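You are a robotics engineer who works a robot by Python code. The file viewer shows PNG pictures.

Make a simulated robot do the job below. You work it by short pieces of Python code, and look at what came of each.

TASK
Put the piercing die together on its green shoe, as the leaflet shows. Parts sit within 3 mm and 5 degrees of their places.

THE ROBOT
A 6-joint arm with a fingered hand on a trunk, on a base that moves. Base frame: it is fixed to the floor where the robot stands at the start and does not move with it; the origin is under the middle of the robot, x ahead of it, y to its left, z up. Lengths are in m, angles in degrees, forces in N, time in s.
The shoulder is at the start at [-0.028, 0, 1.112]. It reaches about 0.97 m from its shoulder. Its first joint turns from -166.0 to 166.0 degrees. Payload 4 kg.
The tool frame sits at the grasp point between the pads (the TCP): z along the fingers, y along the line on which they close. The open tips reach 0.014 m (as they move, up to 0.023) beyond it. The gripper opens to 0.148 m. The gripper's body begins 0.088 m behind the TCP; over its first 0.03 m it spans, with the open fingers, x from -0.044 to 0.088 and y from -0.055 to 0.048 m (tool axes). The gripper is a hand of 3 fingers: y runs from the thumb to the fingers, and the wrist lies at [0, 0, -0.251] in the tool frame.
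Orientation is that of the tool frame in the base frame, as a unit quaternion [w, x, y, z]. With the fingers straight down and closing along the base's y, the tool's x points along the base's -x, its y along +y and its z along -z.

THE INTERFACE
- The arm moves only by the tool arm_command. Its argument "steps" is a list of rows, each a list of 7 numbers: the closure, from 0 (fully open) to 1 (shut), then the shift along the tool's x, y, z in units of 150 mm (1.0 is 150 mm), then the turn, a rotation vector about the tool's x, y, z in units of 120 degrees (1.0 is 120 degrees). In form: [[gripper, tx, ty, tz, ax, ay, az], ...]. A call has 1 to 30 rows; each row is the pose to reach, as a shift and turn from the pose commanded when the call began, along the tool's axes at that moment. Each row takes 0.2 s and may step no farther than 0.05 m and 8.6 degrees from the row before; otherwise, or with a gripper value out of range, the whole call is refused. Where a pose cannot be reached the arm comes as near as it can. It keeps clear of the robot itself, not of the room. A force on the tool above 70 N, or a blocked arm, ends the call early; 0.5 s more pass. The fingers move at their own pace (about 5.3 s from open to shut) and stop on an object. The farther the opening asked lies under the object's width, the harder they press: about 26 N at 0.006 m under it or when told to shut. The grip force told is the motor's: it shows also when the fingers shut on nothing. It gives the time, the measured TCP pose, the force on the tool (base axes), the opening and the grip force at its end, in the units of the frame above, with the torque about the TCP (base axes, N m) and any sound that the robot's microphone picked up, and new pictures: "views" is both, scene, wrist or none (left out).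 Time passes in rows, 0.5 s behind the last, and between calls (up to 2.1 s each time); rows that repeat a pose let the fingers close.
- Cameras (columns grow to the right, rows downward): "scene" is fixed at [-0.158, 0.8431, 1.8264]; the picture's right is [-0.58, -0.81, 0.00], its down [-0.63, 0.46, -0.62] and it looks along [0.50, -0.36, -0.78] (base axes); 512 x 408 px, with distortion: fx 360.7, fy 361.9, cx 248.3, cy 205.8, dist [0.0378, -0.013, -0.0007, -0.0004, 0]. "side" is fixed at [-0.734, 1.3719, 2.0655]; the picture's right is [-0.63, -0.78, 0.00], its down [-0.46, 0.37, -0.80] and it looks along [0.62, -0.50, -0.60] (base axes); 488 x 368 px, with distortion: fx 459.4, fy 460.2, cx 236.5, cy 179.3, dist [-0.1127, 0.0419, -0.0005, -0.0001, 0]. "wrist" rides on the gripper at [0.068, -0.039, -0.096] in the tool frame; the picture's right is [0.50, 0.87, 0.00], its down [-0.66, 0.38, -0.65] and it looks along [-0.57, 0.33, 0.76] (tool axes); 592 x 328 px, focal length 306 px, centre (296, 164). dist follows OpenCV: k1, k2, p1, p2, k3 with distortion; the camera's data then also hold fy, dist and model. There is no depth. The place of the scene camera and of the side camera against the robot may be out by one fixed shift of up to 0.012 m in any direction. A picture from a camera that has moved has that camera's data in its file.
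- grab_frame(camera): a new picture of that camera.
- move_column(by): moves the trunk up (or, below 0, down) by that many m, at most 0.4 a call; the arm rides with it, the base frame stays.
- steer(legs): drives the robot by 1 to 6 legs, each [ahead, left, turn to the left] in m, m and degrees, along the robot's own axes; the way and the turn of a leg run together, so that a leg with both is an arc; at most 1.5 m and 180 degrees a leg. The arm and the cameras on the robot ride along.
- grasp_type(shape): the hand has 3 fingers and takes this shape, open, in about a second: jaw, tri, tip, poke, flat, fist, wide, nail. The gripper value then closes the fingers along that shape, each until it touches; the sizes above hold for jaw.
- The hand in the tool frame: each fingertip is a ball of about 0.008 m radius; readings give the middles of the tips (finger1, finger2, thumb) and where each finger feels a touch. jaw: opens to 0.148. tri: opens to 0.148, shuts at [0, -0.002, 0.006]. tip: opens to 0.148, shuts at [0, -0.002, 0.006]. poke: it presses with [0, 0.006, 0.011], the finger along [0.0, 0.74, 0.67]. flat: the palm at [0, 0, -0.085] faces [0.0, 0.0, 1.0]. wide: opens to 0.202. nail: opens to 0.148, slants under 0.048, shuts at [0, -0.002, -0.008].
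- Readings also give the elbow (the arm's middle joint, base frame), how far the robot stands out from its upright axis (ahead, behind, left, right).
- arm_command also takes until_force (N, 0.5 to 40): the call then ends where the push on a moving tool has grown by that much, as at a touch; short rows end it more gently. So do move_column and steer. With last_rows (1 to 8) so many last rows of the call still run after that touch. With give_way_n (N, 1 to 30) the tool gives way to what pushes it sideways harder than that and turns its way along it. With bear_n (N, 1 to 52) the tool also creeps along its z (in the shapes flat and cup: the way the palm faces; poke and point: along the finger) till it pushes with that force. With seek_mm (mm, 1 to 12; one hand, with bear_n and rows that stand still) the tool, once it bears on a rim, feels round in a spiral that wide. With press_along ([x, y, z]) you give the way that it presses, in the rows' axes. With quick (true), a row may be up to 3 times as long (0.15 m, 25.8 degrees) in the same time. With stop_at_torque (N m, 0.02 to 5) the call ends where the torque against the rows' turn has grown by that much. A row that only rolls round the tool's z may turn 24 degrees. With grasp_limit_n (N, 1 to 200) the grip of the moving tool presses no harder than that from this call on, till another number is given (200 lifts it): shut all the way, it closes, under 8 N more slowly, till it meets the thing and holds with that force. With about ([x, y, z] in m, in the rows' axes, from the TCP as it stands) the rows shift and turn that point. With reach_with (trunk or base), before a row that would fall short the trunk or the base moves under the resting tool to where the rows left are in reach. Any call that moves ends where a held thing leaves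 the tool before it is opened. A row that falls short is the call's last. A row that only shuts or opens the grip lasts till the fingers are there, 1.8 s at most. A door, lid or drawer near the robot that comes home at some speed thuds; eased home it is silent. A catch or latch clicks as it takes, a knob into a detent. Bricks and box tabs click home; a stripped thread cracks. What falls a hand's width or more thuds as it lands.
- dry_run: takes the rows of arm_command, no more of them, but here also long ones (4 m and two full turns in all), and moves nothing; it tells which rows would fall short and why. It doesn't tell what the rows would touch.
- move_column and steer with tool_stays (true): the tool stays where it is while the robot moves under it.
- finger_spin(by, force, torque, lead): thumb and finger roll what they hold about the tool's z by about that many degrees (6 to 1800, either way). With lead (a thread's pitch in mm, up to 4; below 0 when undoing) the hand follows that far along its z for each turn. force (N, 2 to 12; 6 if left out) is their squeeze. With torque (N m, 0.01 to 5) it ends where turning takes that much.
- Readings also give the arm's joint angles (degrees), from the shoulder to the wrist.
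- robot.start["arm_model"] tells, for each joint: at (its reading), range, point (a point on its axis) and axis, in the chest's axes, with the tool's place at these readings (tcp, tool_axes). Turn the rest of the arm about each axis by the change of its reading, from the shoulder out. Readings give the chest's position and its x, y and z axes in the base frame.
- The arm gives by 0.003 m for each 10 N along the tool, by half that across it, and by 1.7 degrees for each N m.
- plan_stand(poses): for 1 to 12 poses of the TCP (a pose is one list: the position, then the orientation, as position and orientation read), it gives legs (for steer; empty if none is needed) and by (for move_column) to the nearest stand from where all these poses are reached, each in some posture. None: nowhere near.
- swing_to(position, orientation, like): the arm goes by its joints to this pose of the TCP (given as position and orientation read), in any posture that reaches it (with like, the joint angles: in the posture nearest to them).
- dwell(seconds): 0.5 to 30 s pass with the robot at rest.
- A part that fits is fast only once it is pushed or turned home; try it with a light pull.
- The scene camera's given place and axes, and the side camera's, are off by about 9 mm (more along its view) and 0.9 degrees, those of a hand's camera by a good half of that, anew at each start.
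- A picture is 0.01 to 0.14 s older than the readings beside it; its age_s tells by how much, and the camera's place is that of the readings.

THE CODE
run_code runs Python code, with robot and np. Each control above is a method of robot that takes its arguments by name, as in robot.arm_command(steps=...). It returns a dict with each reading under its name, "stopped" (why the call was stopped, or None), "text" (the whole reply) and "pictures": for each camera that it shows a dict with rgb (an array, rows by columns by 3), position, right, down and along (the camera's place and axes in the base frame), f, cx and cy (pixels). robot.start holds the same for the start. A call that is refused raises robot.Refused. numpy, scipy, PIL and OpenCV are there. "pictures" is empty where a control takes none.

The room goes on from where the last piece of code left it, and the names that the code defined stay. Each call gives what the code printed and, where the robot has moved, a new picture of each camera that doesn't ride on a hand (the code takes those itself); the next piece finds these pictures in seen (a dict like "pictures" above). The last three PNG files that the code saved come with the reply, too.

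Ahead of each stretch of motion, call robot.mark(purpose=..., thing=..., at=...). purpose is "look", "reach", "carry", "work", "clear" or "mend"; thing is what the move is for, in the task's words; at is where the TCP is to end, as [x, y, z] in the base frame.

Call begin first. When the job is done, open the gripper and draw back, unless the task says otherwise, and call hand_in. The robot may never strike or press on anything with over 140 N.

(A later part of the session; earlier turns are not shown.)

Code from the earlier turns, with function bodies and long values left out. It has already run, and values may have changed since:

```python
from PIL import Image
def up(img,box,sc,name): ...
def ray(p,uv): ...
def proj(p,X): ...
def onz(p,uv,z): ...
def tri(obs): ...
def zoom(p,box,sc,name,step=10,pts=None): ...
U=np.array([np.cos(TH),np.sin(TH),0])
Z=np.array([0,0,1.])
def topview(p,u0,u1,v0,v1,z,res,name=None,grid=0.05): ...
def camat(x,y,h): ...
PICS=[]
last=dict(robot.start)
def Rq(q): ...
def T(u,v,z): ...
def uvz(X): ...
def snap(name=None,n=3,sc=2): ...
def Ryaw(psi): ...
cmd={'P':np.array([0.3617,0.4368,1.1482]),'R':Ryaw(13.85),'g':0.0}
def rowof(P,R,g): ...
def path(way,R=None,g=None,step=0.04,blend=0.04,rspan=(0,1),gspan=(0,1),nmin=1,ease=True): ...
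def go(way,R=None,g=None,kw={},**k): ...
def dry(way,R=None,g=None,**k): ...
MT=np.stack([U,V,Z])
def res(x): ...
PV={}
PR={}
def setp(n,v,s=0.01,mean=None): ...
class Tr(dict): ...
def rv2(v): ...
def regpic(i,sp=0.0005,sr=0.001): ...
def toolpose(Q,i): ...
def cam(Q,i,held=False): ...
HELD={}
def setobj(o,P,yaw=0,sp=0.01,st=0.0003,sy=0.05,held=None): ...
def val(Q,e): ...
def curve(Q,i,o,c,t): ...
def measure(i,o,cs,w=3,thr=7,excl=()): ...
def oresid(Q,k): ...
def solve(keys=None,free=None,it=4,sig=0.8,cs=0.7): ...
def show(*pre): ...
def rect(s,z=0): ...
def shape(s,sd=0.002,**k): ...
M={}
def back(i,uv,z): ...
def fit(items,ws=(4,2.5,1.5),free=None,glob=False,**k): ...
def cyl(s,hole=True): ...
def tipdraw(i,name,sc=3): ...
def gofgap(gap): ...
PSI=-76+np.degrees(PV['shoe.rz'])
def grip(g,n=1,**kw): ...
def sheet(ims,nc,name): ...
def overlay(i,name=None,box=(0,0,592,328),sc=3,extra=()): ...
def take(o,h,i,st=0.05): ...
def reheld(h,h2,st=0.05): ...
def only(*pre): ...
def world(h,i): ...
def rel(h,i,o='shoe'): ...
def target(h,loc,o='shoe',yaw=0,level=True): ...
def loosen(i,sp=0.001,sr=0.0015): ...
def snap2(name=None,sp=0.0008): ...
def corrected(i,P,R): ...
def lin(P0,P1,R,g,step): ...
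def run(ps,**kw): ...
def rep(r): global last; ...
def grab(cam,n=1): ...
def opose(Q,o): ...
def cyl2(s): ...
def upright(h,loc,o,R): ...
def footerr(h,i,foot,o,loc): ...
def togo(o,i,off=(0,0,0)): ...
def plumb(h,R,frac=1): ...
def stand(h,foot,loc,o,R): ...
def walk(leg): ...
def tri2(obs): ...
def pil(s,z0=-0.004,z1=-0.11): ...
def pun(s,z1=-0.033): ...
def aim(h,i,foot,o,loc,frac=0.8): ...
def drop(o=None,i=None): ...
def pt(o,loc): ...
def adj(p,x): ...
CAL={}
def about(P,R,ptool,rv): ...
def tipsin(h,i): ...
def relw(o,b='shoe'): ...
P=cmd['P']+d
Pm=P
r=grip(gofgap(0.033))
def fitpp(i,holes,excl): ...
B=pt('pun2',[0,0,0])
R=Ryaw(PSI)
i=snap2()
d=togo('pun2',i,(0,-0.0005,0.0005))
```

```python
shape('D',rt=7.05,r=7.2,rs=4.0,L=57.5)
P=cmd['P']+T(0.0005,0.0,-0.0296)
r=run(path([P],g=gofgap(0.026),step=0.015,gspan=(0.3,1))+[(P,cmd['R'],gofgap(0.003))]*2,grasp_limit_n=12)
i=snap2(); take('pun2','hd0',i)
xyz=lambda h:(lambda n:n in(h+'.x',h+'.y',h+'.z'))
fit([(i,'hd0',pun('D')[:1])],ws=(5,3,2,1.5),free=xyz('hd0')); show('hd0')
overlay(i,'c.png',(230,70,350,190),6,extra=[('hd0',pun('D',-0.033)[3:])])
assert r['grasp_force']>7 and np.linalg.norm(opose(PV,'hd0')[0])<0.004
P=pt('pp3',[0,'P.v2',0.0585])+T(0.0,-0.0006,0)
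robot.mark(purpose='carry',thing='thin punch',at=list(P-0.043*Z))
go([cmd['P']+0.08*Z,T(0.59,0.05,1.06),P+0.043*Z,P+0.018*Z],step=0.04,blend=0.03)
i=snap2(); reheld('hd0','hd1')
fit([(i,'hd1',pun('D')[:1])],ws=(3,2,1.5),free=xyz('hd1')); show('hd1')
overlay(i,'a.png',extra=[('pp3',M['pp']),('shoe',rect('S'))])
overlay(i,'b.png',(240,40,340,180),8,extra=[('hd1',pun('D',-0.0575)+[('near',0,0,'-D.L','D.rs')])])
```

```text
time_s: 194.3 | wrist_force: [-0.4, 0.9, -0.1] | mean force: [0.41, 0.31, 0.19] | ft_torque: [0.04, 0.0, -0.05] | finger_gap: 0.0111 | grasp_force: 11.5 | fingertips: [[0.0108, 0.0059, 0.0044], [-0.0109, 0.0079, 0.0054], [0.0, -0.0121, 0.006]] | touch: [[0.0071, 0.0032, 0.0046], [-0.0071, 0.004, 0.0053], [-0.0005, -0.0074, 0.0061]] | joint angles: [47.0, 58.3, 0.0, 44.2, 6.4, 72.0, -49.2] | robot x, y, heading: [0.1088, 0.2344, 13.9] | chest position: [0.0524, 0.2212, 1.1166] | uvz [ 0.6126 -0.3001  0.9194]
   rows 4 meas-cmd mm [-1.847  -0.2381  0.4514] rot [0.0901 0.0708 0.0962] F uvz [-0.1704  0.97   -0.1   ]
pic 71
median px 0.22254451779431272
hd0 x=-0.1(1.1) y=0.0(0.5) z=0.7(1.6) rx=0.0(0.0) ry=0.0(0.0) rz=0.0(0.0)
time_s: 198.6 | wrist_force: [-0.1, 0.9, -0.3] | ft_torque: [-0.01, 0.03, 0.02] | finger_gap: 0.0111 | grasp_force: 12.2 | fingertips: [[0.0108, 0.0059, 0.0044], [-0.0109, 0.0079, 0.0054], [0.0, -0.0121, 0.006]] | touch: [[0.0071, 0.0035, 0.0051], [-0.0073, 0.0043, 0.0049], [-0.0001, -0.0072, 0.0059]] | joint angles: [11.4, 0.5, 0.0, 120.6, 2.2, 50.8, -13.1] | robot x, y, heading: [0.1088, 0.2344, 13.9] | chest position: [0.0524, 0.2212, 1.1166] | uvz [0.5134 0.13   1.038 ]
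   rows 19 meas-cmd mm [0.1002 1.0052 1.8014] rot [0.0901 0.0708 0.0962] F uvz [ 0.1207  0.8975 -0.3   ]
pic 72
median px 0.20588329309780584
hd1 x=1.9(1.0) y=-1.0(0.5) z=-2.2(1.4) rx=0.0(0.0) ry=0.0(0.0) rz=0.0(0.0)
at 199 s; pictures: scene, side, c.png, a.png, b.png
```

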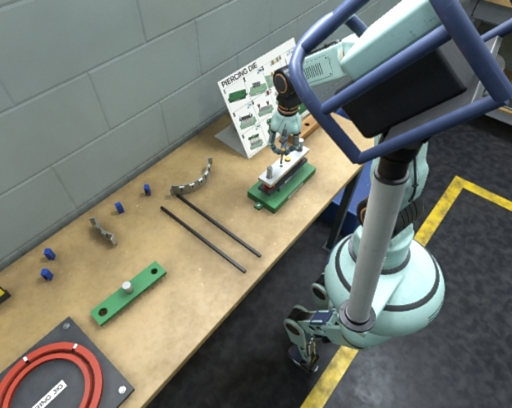

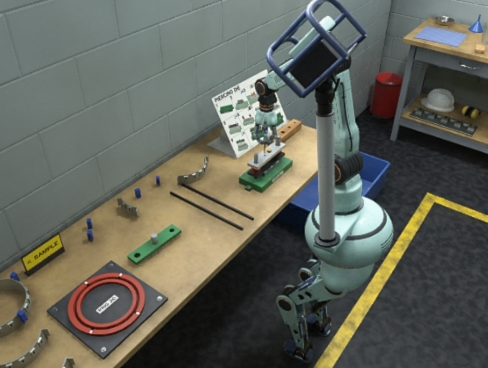

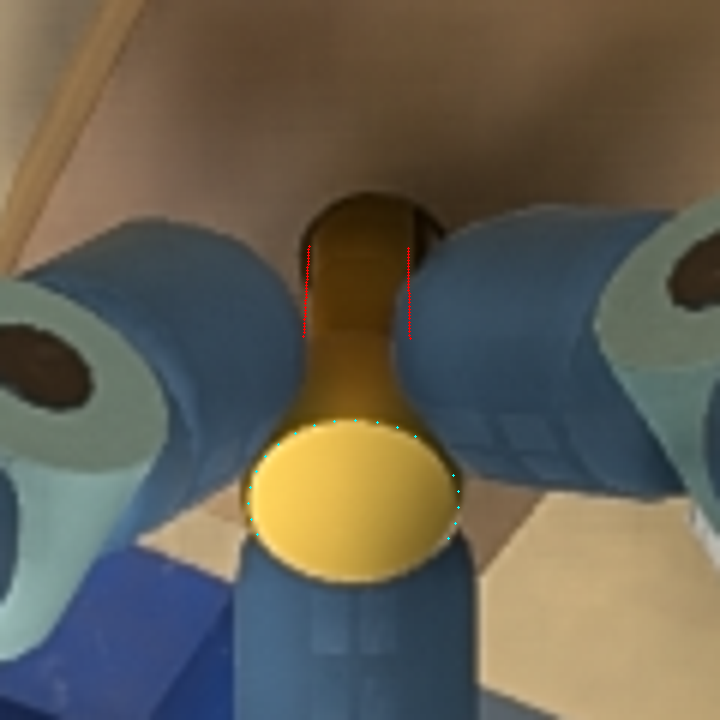

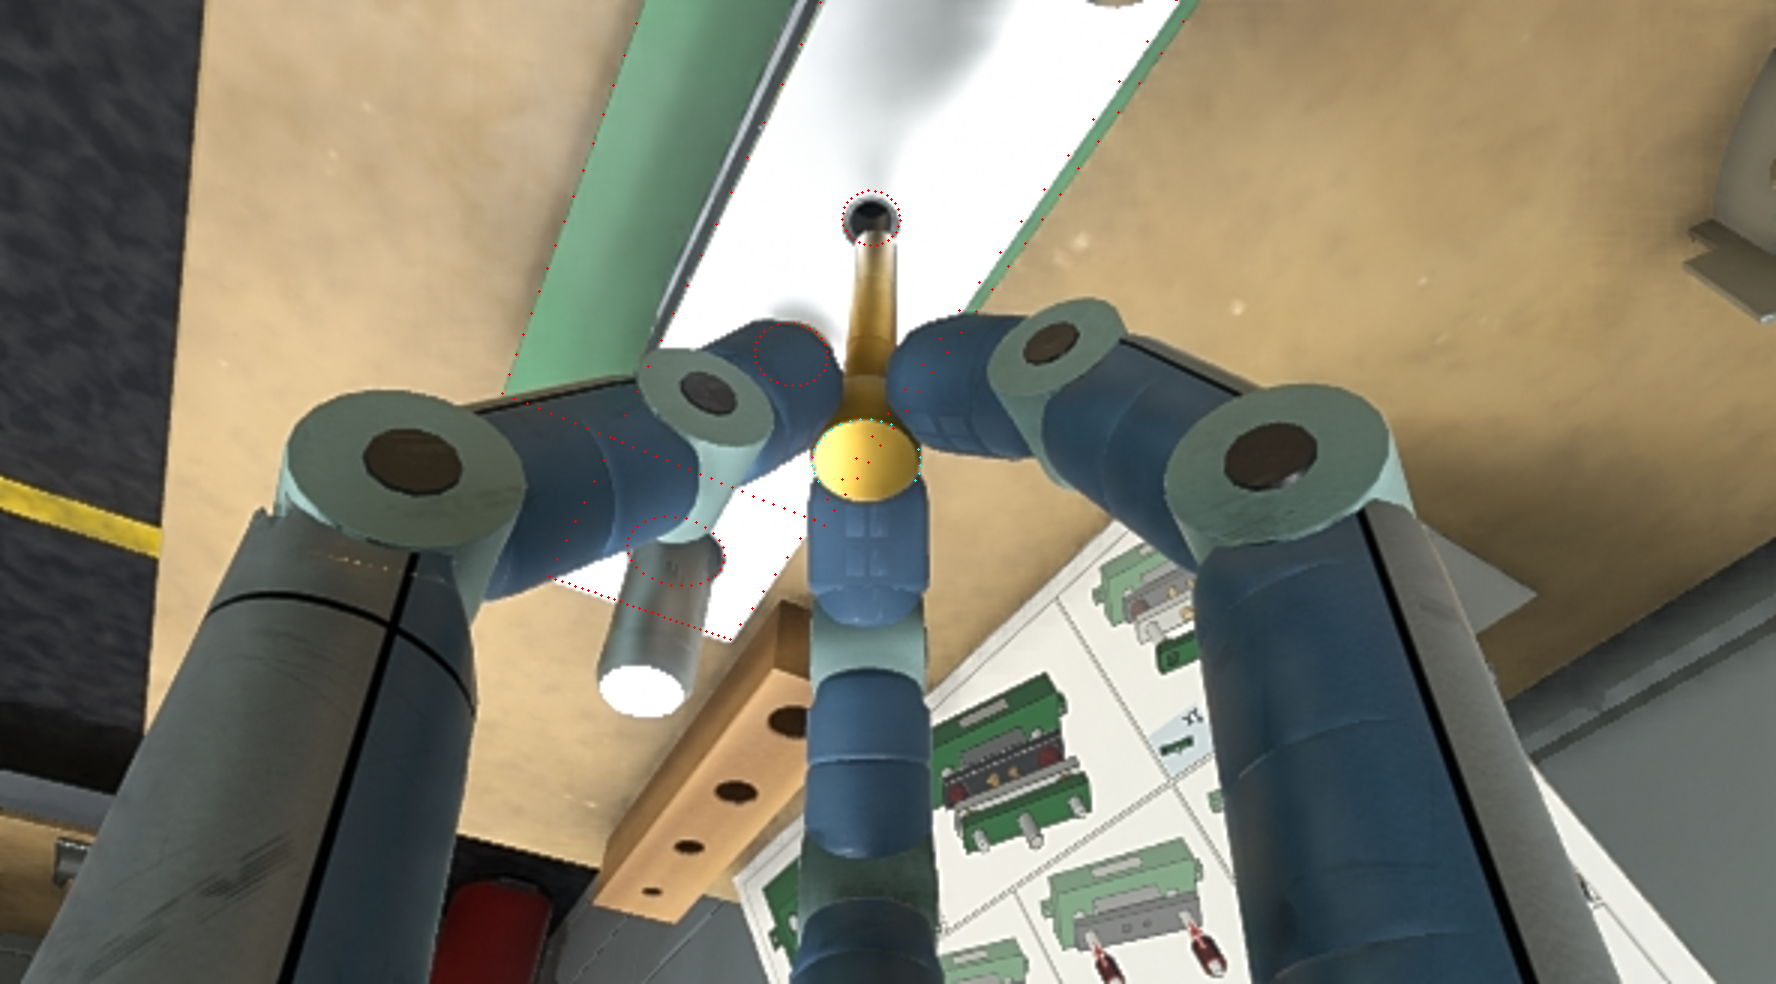

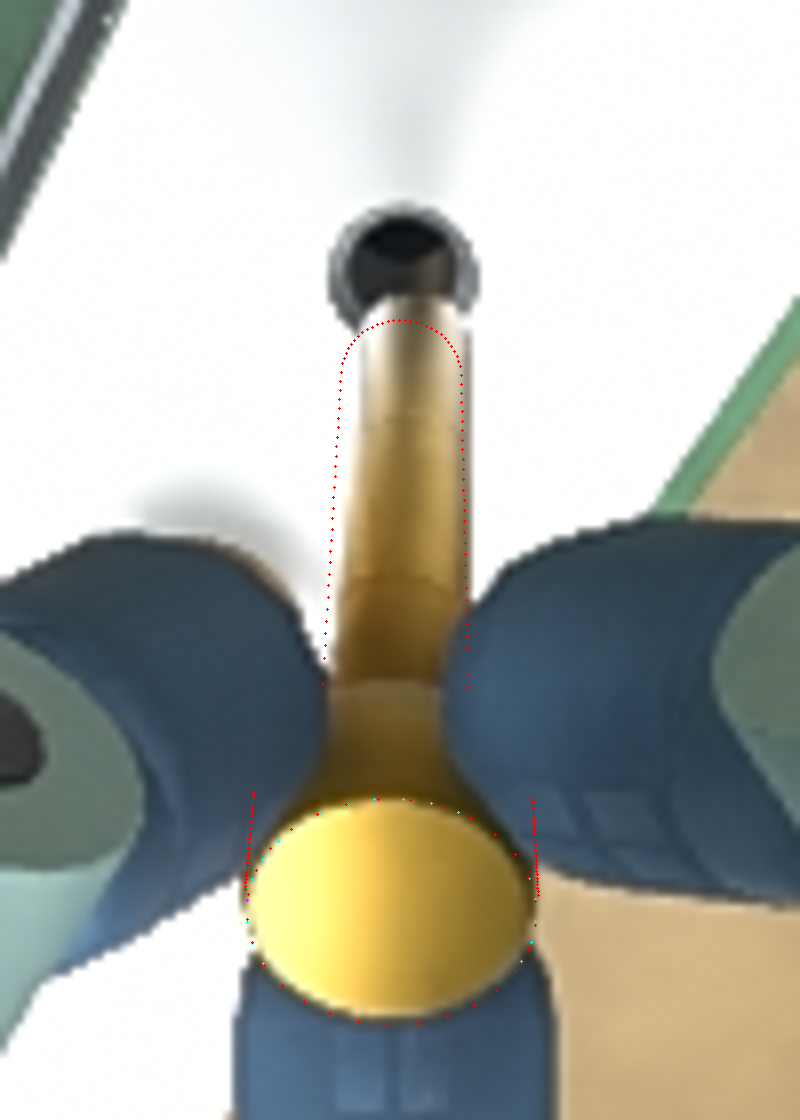

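```python
drop('hd1'); setobj('hd1',[0.1,-0.1,0.0005*1000]/np.float64(1000),0,sp=0.0004,st=0.02,held=HELD['hd0']); PV['D.rt']=0.0070
fit([(72,'pp3',[M['pp'][k] for k in(0,1,3,7)]),(72,'shoe',rect('S')[:2])],ws=(2,1.5),free=only('c72'),excl=[(283,75,302,110),(170,100,400,180),(200,180,240,328)])
fit([(72,'hd1',pun('D')[:1]+[('near',0,0,'-D.L','D.rs')]+pun('D',-0.055)[3:])],ws=(2.5,1.5),free=only('hd1')); show('hd1'); rel('hd1',72,'pp3')
P,R=aim('hd1',72,[0,0,-PV['D.L']],'pp3',[0,PV['P.v2'],0],0.7); Pm=P; print(uvz(P-cmd['P']))
overlay(72,'b.png',(240,40,340,180),8)
assert np.linalg.norm((P-cmd['P'])[:2])<0.003
r=run([(P+0.011*Z,R,cmd['g'])]+lin(P+0.011*Z,P-0.048*Z-0.0002*U,R,cmd['g'],0.004),until_force=4)
print('depth',Pm[2]-r['position'][2])
i=snap2('a.png')
```

```text
median px 0.11817148705891016
median px 0.34552296134063865
hd1 x=0.1(0.2) y=-0.2(0.1) z=0.5(0.3) rx=14.3(6.6) ry=-14.5(4.6) rz=0.1(50.0)
hd1 rel pp3 mm [-0.3509 20.6748 76.4464] deg [ 0.9369 -0.7451 -0.2084]
[ 0.0001 -0.001  -0.0189]
time_s: 202.4 | wrist_force: [0.3, 0.7, 1.0] | ft_torque: [-0.02, 0.05, 0.02] | finger_gap: 0.0112 | grasp_force: 12.3 | fingertips: [[0.0108, 0.0067, 0.0054], [-0.0103, 0.0069, 0.0043], [0.0, -0.0121, 0.006]] | touch: [[0.0071, 0.0043, 0.0067], [-0.0072, 0.004, 0.0047], [-0.0001, -0.0069, 0.0059]] | joint angles: [11.0, 6.8, 0.0, 124.4, 1.9, 41.2, -12.8] | robot x, y, heading: [0.1088, 0.2344, 13.9] | chest position: [0.0523, 0.2212, 1.1166] | stopped in row 16: the force on the tool changed by as much as was asked; the commanded pose now lies on the row's line, as far along as the tool got | uvz [0.5136 0.1291 0.9761]
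   rows 16 meas-cmd mm [ 0.3306  1.1677 -0.0011] rot [ 0.4279 -0.1828  0.0951] F uvz [0.4604 0.6066 1.    ]
depth 0.04115275579453059
pic 73
at 202 s; pictures: scene, side, b.png, a.png
```

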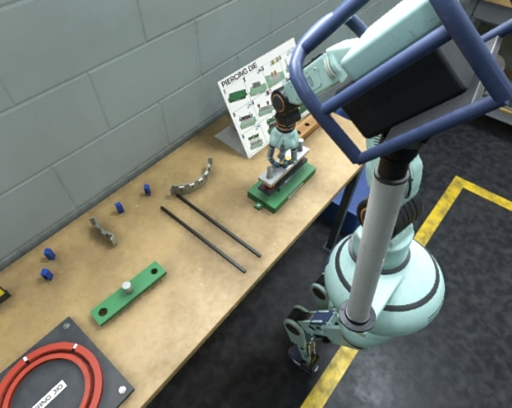

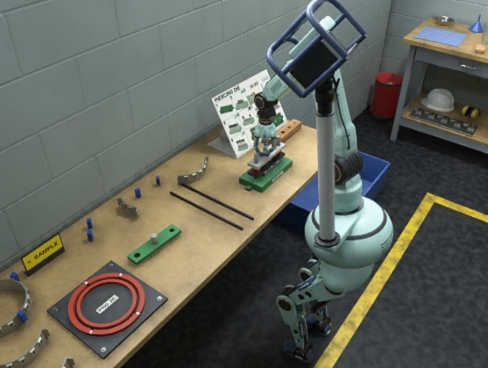

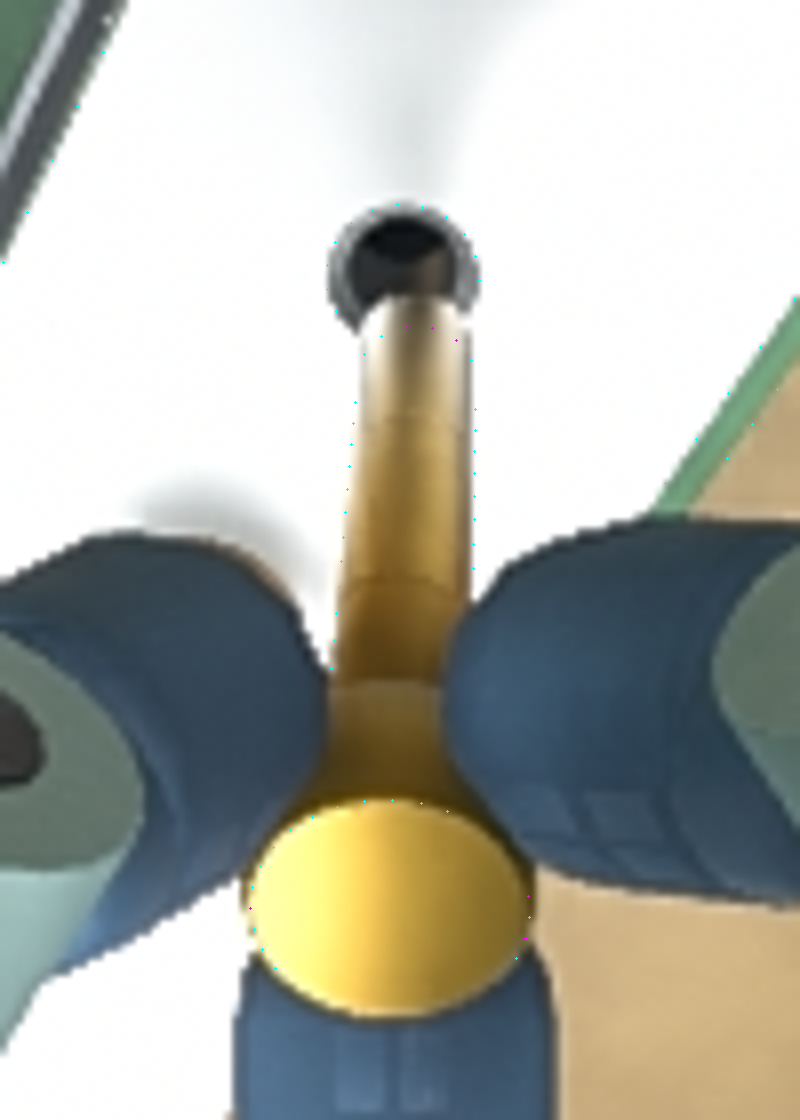

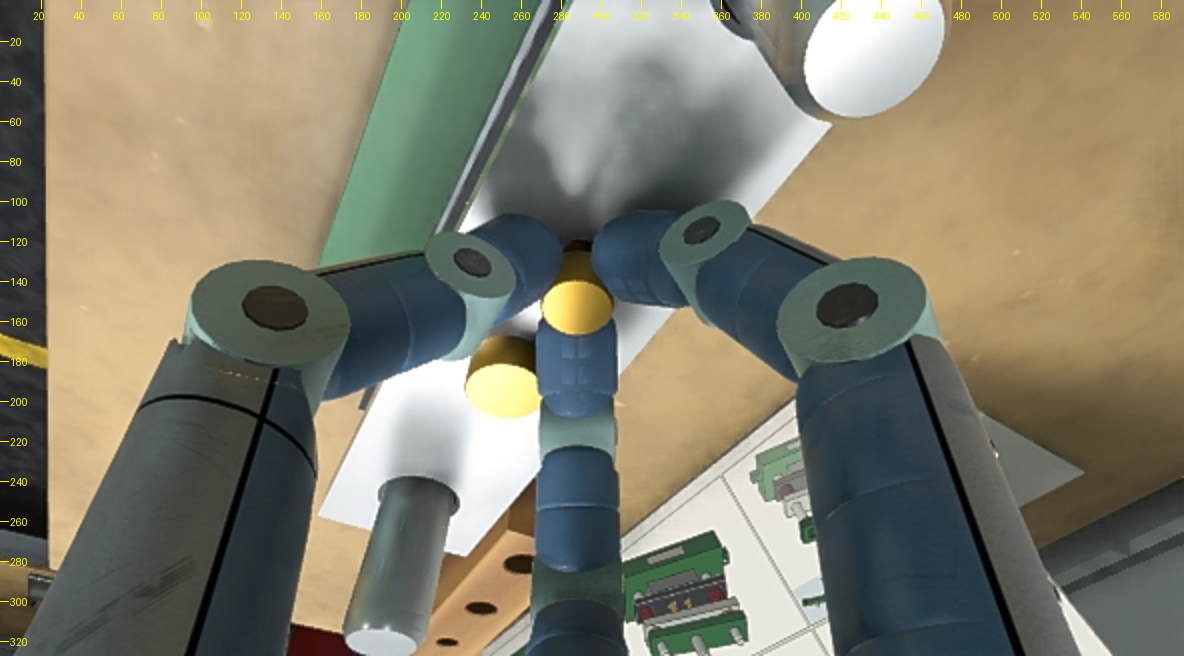

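```python
robot.mark(purpose='clear',thing='thin punch',at=list(cmd['P']+0.06*Z))
r=grip(gofgap(0.024))
i=snap2(); loosen(i,0.0015)
fit([(i,'pp3',[M['pp'][k] for k in(0,3)]),(i,'shoe',[rect('S')[1]]),(i,'pun1s',pun('E')[:1])],ws=(4,3,2,1.5),free=only(f'c{i}'),excl=[(140,95,420,178),(180,230,228,328),(380,0,592,62)],thr=10); show(f'c{i}')
setobj('pun2s',MT@pt('pp3',[0,'P.v2',0.010]),sp=0.003); PR['pun2s.x']=(PV['pun2s.x'],0.0003); PR['pun2s.y']=(PV['pun2s.y'],0.0003)
fit([(i,'pun2s',pun('D')[:1])],ws=(6,3,1.5),free=only('pun2s')); relw('pun2s','pp3')
overlay(i,'a.png',extra=[('pun2s',[('near',0,0,'-D.h','D.r')])])
print(tri2([(2,(419,171.7)),(32,(449.5,232.3))]),tri2([(2,(395,171.7)),(32,(448.5,257))]),tri2([(2,(422,155)),(32,(402.5,239.5))]))
setobj('top',[0.5865,0.730,0.874],180-3.2); shape('W',a=26,b=110,rB=12.6,rS=10.6,h=16,sr=12,sh=35)
M['top']=rect('W')+[('circ',0,'-S.p',0,'W.rB'),('circ',0,'S.p',0,'W.rS')]
shk=[('circ',0,0,'W.sh','W.sr')]+[('sil',0,0,0.002,0.03,'W.sr',s) for s in(1,-1)]
overlay(2,'b.png',(385,140,495,230),9,extra=[('top',M['top']+shk)]);overlay(32,'c.png',(385,150,495,265),7,extra=[('top',M['top'])])
```

```text
time_s: 203.6 | wrist_force: [-0.6, 0.7, -0.5] | mean force: [-0.18, 0.19, 0.99] | ft_torque: [-0.03, 0.03, -0.02] | finger_gap: 0.0215 | grasp_force: 0.0 | fingertips: [[0.0149, 0.0088, 0.0053], [-0.0159, 0.0087, 0.0057], [0.0002, -0.0165, 0.0063]] | touch: [[0.0116, 0.0118, 0.0147], -, [0.0042, -0.0203, 0.0149]] | joint angles: [11.0, 6.7, 0.0, 124.4, 1.9, 41.2, -12.8] | robot x, y, heading: [0.1088, 0.2344, 13.9] | chest position: [0.0524, 0.2212, 1.1166] | uvz [0.5135 0.129  0.9763]
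   rows 1 meas-cmd mm [0.2094 1.0949 0.1989] rot [ 0.4279 -0.1828  0.0951] F uvz [-0.4128  0.8244 -0.5   ]
pic 74
median px 0.08757435990827833
c74 x=0.0(0.1) rx=-0.2(1.2) y=1.1(0.3) ry=0.7(1.3) z=0.3(0.3) rz=0.4(1.1)
median px 0.16143556601022846
pun2s rel pp3 [-0.2693 19.9835 10.7406] [ 0.1535  0.0062 -0.2533]
[0.5822 0.6449 0.8714] [0.6066 0.616  0.868 ] [0.5534 0.6228 0.8725]
at 204 s; pictures: scene, side, a.png, b.png, c.png
```

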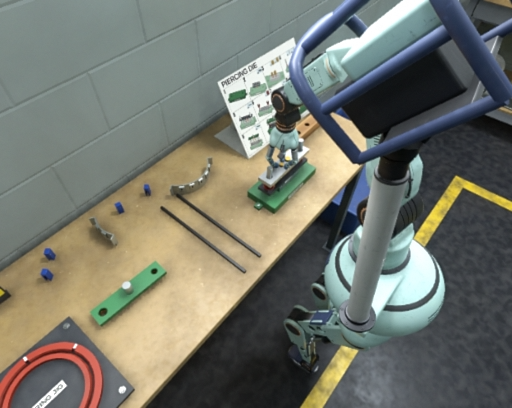

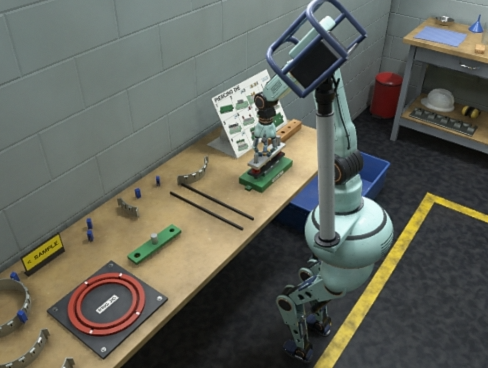

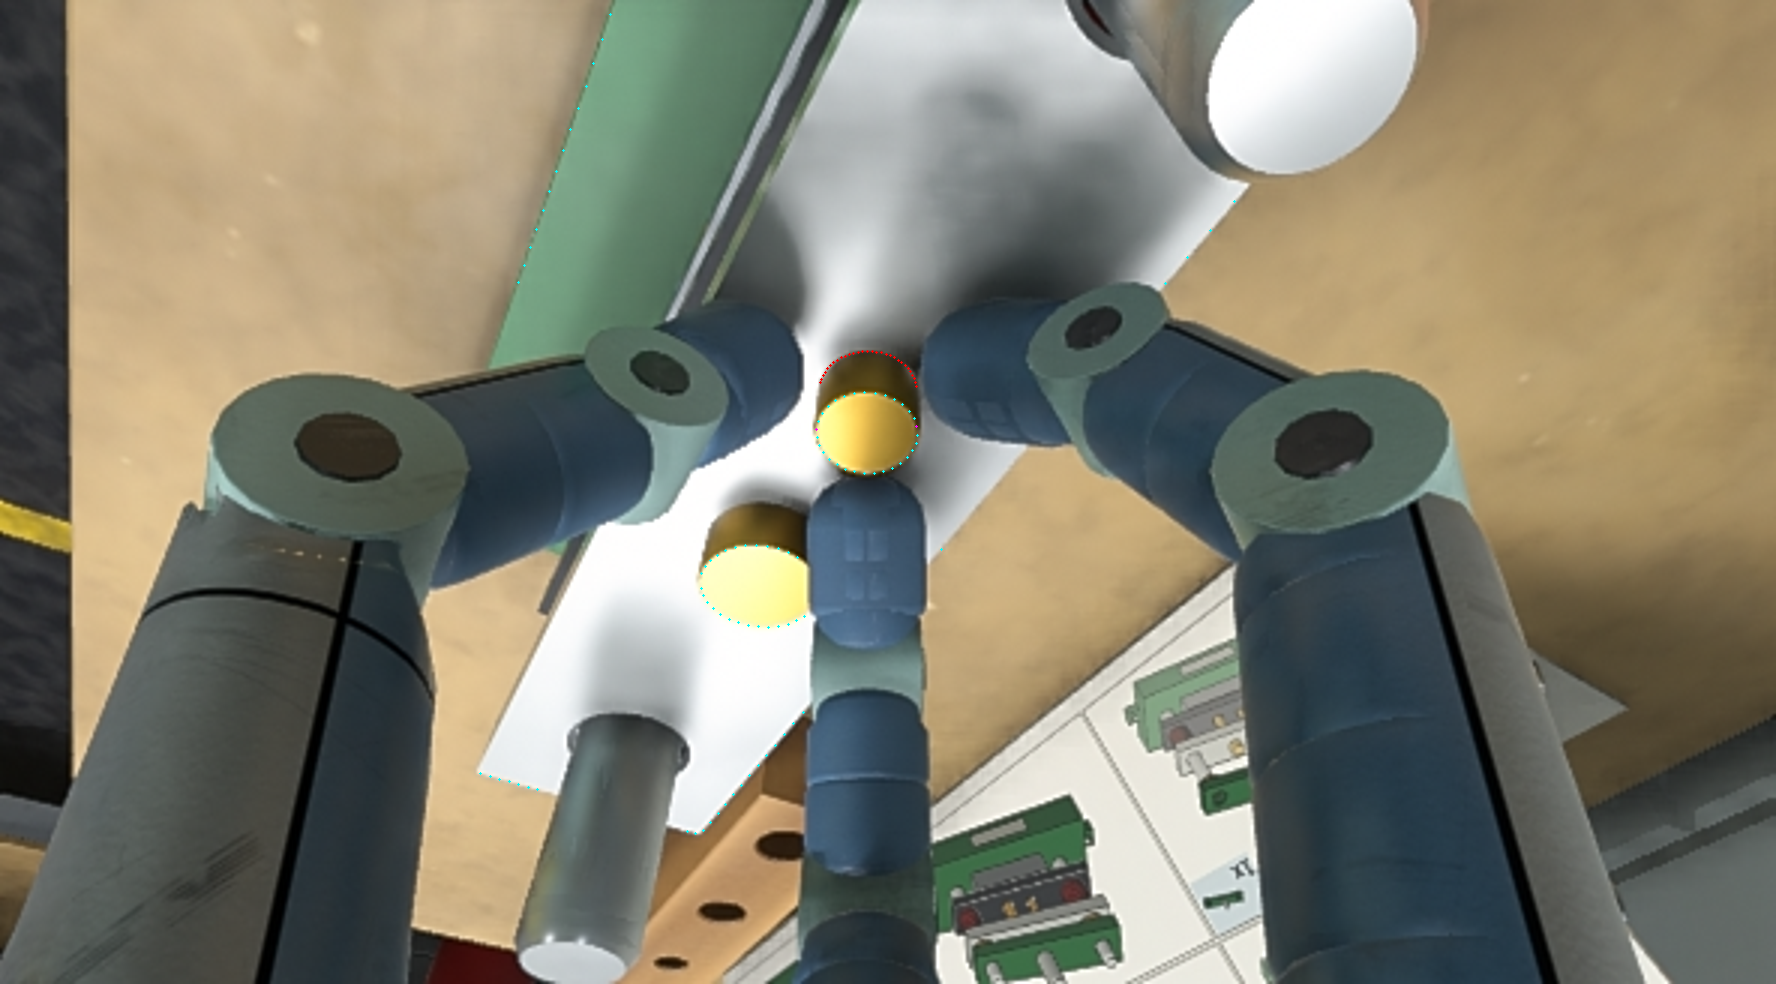

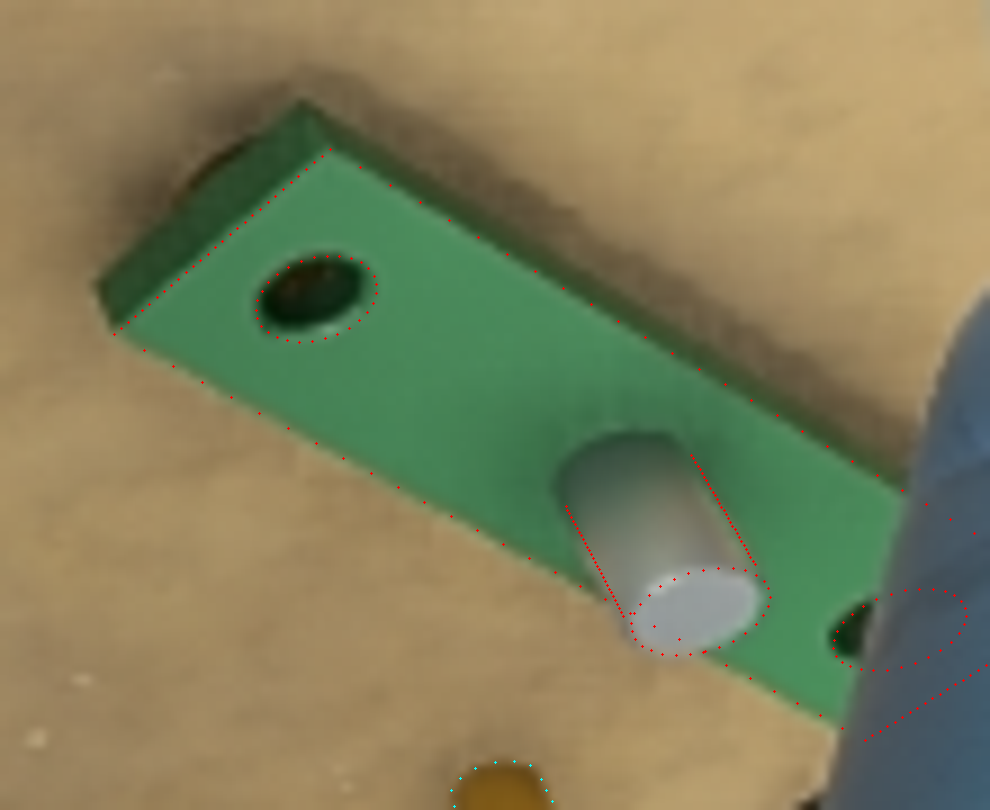

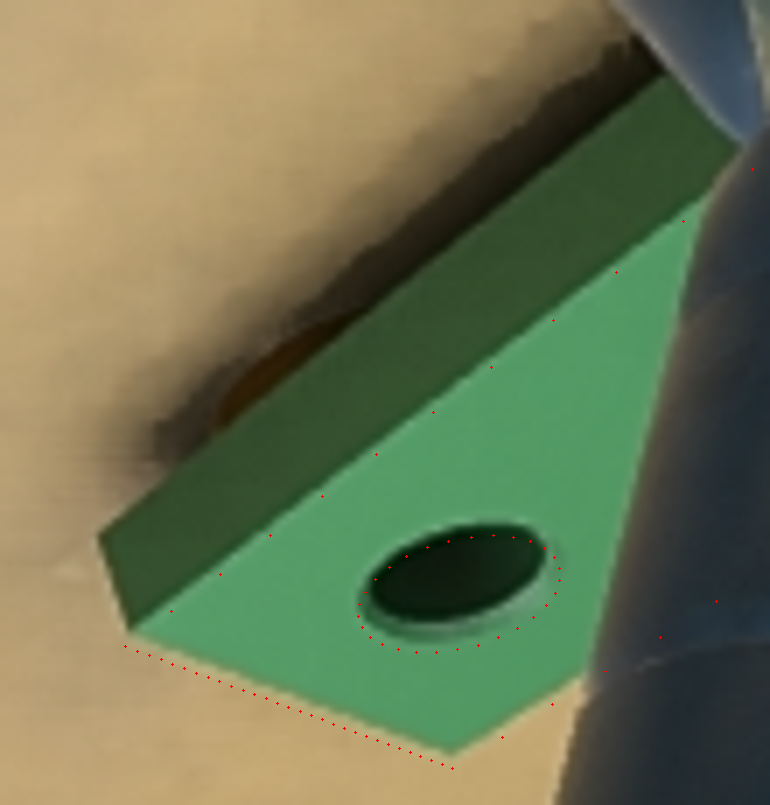

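```python
import inspect
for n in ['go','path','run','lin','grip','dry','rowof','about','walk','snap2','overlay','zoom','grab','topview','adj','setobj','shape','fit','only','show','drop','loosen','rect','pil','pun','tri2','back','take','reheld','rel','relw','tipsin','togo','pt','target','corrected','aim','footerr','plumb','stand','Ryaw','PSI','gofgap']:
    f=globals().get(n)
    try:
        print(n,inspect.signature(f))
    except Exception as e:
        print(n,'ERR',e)
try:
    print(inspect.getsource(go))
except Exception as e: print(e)
print(cmd, uvz(cmd['P']))
print({k:np.round(v,4) for k,v in PV.items() if str(k).startswith('top') or str(k).startswith('W') or 'top' in str(k) or "'W'" in str(k)})
print(M['top']); print(shk)
```

```text
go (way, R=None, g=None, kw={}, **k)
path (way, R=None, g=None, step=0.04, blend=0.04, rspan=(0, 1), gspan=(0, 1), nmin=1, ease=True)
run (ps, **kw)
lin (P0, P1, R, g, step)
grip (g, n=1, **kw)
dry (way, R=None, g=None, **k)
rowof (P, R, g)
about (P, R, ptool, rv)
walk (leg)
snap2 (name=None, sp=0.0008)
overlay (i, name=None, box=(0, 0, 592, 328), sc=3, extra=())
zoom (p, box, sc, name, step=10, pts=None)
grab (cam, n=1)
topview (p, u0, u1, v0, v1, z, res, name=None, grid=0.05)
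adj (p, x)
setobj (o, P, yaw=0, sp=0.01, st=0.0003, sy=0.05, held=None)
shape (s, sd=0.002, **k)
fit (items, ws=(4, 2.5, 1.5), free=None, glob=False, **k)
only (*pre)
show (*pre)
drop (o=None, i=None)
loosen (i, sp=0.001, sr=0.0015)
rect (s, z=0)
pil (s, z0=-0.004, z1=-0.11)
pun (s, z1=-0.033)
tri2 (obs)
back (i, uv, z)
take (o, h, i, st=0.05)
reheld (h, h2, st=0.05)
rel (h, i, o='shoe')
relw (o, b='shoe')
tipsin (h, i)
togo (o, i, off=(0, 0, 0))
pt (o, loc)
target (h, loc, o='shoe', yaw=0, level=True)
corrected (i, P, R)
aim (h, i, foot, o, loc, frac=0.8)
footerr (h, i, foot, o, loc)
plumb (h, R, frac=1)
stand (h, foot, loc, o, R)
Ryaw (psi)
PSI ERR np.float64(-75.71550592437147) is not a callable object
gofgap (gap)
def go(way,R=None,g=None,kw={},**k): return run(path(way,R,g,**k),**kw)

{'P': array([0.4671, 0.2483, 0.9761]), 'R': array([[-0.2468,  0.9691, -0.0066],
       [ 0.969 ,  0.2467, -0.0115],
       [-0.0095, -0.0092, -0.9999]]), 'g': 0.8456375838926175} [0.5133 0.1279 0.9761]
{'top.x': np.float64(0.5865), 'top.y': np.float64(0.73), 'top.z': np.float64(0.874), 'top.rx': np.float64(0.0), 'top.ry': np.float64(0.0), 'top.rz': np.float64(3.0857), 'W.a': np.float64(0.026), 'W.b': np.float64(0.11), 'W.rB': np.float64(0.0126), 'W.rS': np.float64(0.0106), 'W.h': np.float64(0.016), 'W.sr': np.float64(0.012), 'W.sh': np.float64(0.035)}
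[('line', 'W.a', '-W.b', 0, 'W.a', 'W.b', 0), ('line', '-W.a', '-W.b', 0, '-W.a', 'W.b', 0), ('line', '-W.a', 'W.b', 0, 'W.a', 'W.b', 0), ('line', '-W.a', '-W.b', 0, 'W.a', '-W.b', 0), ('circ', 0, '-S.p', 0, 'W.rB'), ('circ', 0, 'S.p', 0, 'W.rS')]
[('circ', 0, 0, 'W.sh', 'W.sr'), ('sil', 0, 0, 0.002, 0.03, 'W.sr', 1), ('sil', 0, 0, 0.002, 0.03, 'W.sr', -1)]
at 204 s; pictures: none, as the robot has not moved
```

```python
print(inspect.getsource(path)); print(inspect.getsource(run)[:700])
ps=grab('scene',6); pd=grab('side',6)
A=adj(ps,CAL['scene']); B=adj(pd,CAL['side'])
zoom(ps,(0,0,512,408),2,'a.png',step=40)
im1=topview(A,0.45,0.75,0.55,0.92,0.872,0.0006,None); im2=topview(B,0.45,0.75,0.55,0.92,0.872,0.0006,None)
im=Image.new('RGB',(im1.width*2,im1.height)); im.paste(im1,(0,0)); im.paste(im2,(im1.width,0)); im.save('b.png')
overlay(32,'c.png',sc=2,extra=[('top',M['top']+shk)])
print([ (i,PICS[i].get('f')) for i in (0,1,2,17,32)])
```

```text
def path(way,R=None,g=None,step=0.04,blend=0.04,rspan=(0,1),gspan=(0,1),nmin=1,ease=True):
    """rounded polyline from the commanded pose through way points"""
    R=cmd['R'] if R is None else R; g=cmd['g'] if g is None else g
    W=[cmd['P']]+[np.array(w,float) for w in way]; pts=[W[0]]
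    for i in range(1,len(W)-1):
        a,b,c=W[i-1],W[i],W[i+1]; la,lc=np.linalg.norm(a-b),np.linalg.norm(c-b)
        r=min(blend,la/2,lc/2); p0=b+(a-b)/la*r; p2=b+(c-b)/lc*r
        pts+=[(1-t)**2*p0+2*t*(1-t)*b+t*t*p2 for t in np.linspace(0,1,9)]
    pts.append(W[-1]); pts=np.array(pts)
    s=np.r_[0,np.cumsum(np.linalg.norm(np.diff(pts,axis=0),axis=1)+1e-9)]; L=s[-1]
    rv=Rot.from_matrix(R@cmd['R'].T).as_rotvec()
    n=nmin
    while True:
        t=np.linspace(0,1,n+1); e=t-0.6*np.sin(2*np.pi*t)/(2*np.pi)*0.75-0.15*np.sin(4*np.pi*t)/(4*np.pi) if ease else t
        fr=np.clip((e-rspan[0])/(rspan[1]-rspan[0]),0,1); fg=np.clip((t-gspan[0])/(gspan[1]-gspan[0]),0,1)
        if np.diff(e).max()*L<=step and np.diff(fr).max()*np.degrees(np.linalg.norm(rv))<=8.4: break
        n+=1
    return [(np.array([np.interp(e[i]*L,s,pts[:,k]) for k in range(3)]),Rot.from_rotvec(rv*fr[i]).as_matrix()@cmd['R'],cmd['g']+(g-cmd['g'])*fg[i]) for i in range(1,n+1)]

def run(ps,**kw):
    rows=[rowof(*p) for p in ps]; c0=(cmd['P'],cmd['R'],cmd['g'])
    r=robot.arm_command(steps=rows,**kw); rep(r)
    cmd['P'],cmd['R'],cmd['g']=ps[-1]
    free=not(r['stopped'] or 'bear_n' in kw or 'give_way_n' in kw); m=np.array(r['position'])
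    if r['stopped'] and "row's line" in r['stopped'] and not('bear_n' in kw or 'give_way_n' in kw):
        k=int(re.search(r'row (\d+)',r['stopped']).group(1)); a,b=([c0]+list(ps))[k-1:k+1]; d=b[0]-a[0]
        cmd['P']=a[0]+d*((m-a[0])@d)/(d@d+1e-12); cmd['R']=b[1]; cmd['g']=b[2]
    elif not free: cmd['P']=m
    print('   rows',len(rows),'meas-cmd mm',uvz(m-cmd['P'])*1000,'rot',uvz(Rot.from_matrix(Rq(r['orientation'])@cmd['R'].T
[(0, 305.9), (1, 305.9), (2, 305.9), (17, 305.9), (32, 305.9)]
at 204 s; pictures: a.png, b.png, c.png
```

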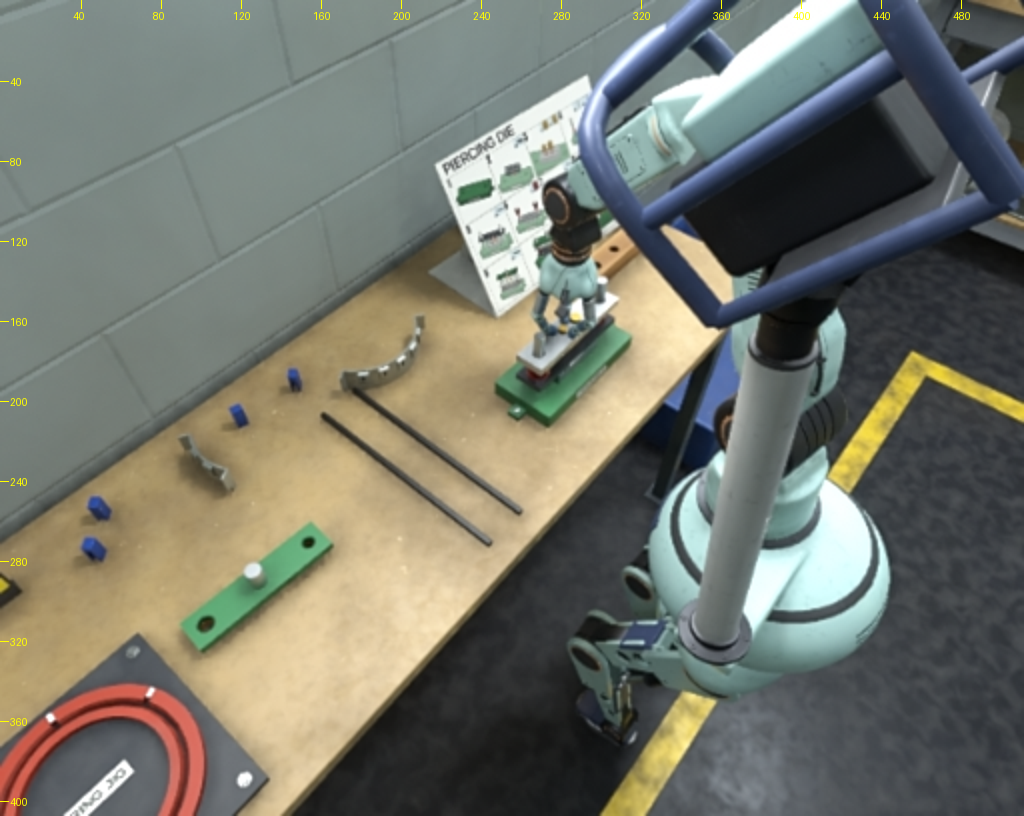

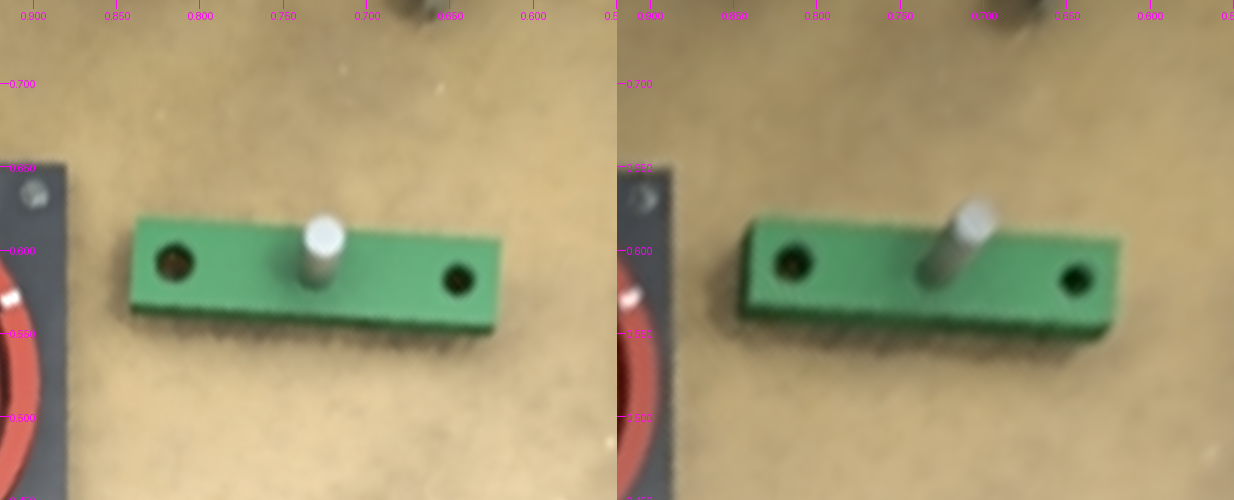

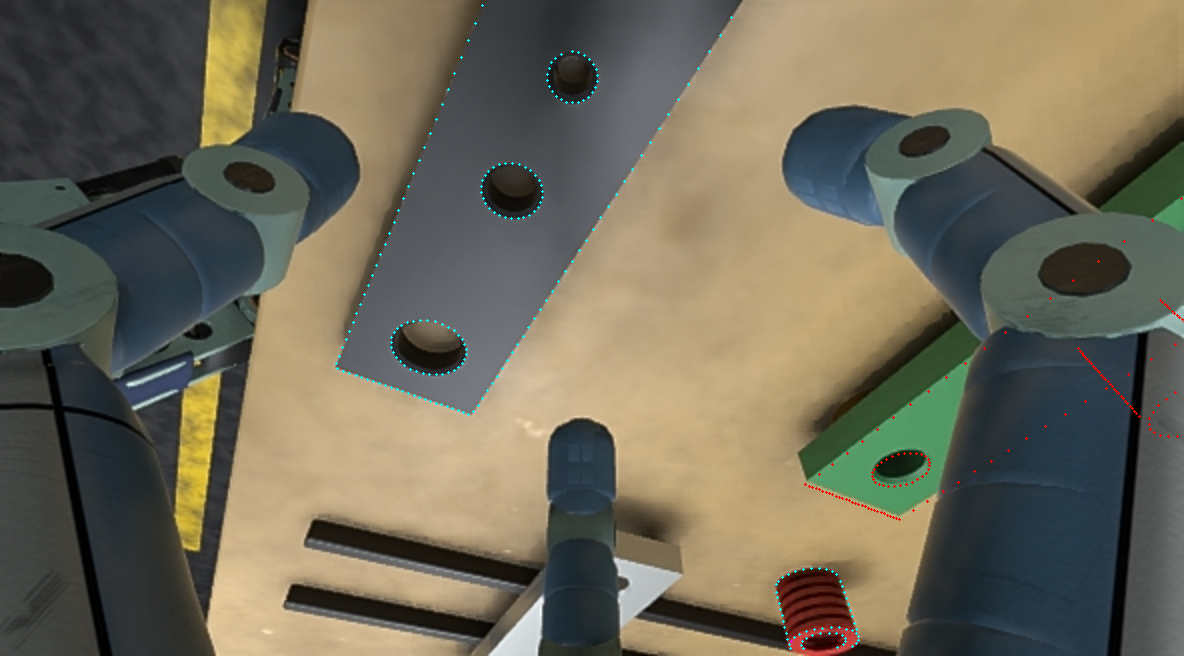

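```python
zoom(PICS[28],(0,0,592,328),3,'a.png',step=40)
overlay(2,'b.png',sc=3,extra=[('top',M['top']+shk)])
overlay(17,'c.png',sc=3,extra=[('top',M['top']+shk)])
print(last['text'])
```

```text
time_s: 203.6
position: [0.467, 0.2494, 0.9763]
orientation: [-0.001, 0.613, 0.79, -0.003]
wrist_force: [-0.6, 0.7, -0.5]
mean force: [-0.18, 0.19, 0.99]
ft_torque: [-0.03, 0.03, -0.02]
finger_gap: 0.0215
grasp_force: 0.0
shape: jaw
fingertips: [[0.0149, 0.0088, 0.0053], [-0.0159, 0.0087, 0.0057], [0.0002, -0.0165, 0.0063]]
touch: [[0.0116, 0.0118, 0.0147], -, [0.0042, -0.0203, 0.0149]]
joint angles: [11.0, 6.7, 0.0, 124.4, 1.9, 41.2, -12.8]
elbow: [0.2136, 0.2475, 1.4654]
joints allow a turn about the tool's z of: [180.0, -160.0]
trunk travel left (down, up): [-0.263, 0.054]
robot x, y, heading: [0.1088, 0.2344, 13.9]
stands out: [0.407, 0.286, 0.336, 0.26]
chest position: [0.0524, 0.2212, 1.1166]
chest axes: [[0.9606, 0.2376, -0.1439], [-0.2401, 0.9708, 0.0], [0.1397, 0.0346, 0.9896]]
at 204 s; pictures: a.png, b.png, c.png
```

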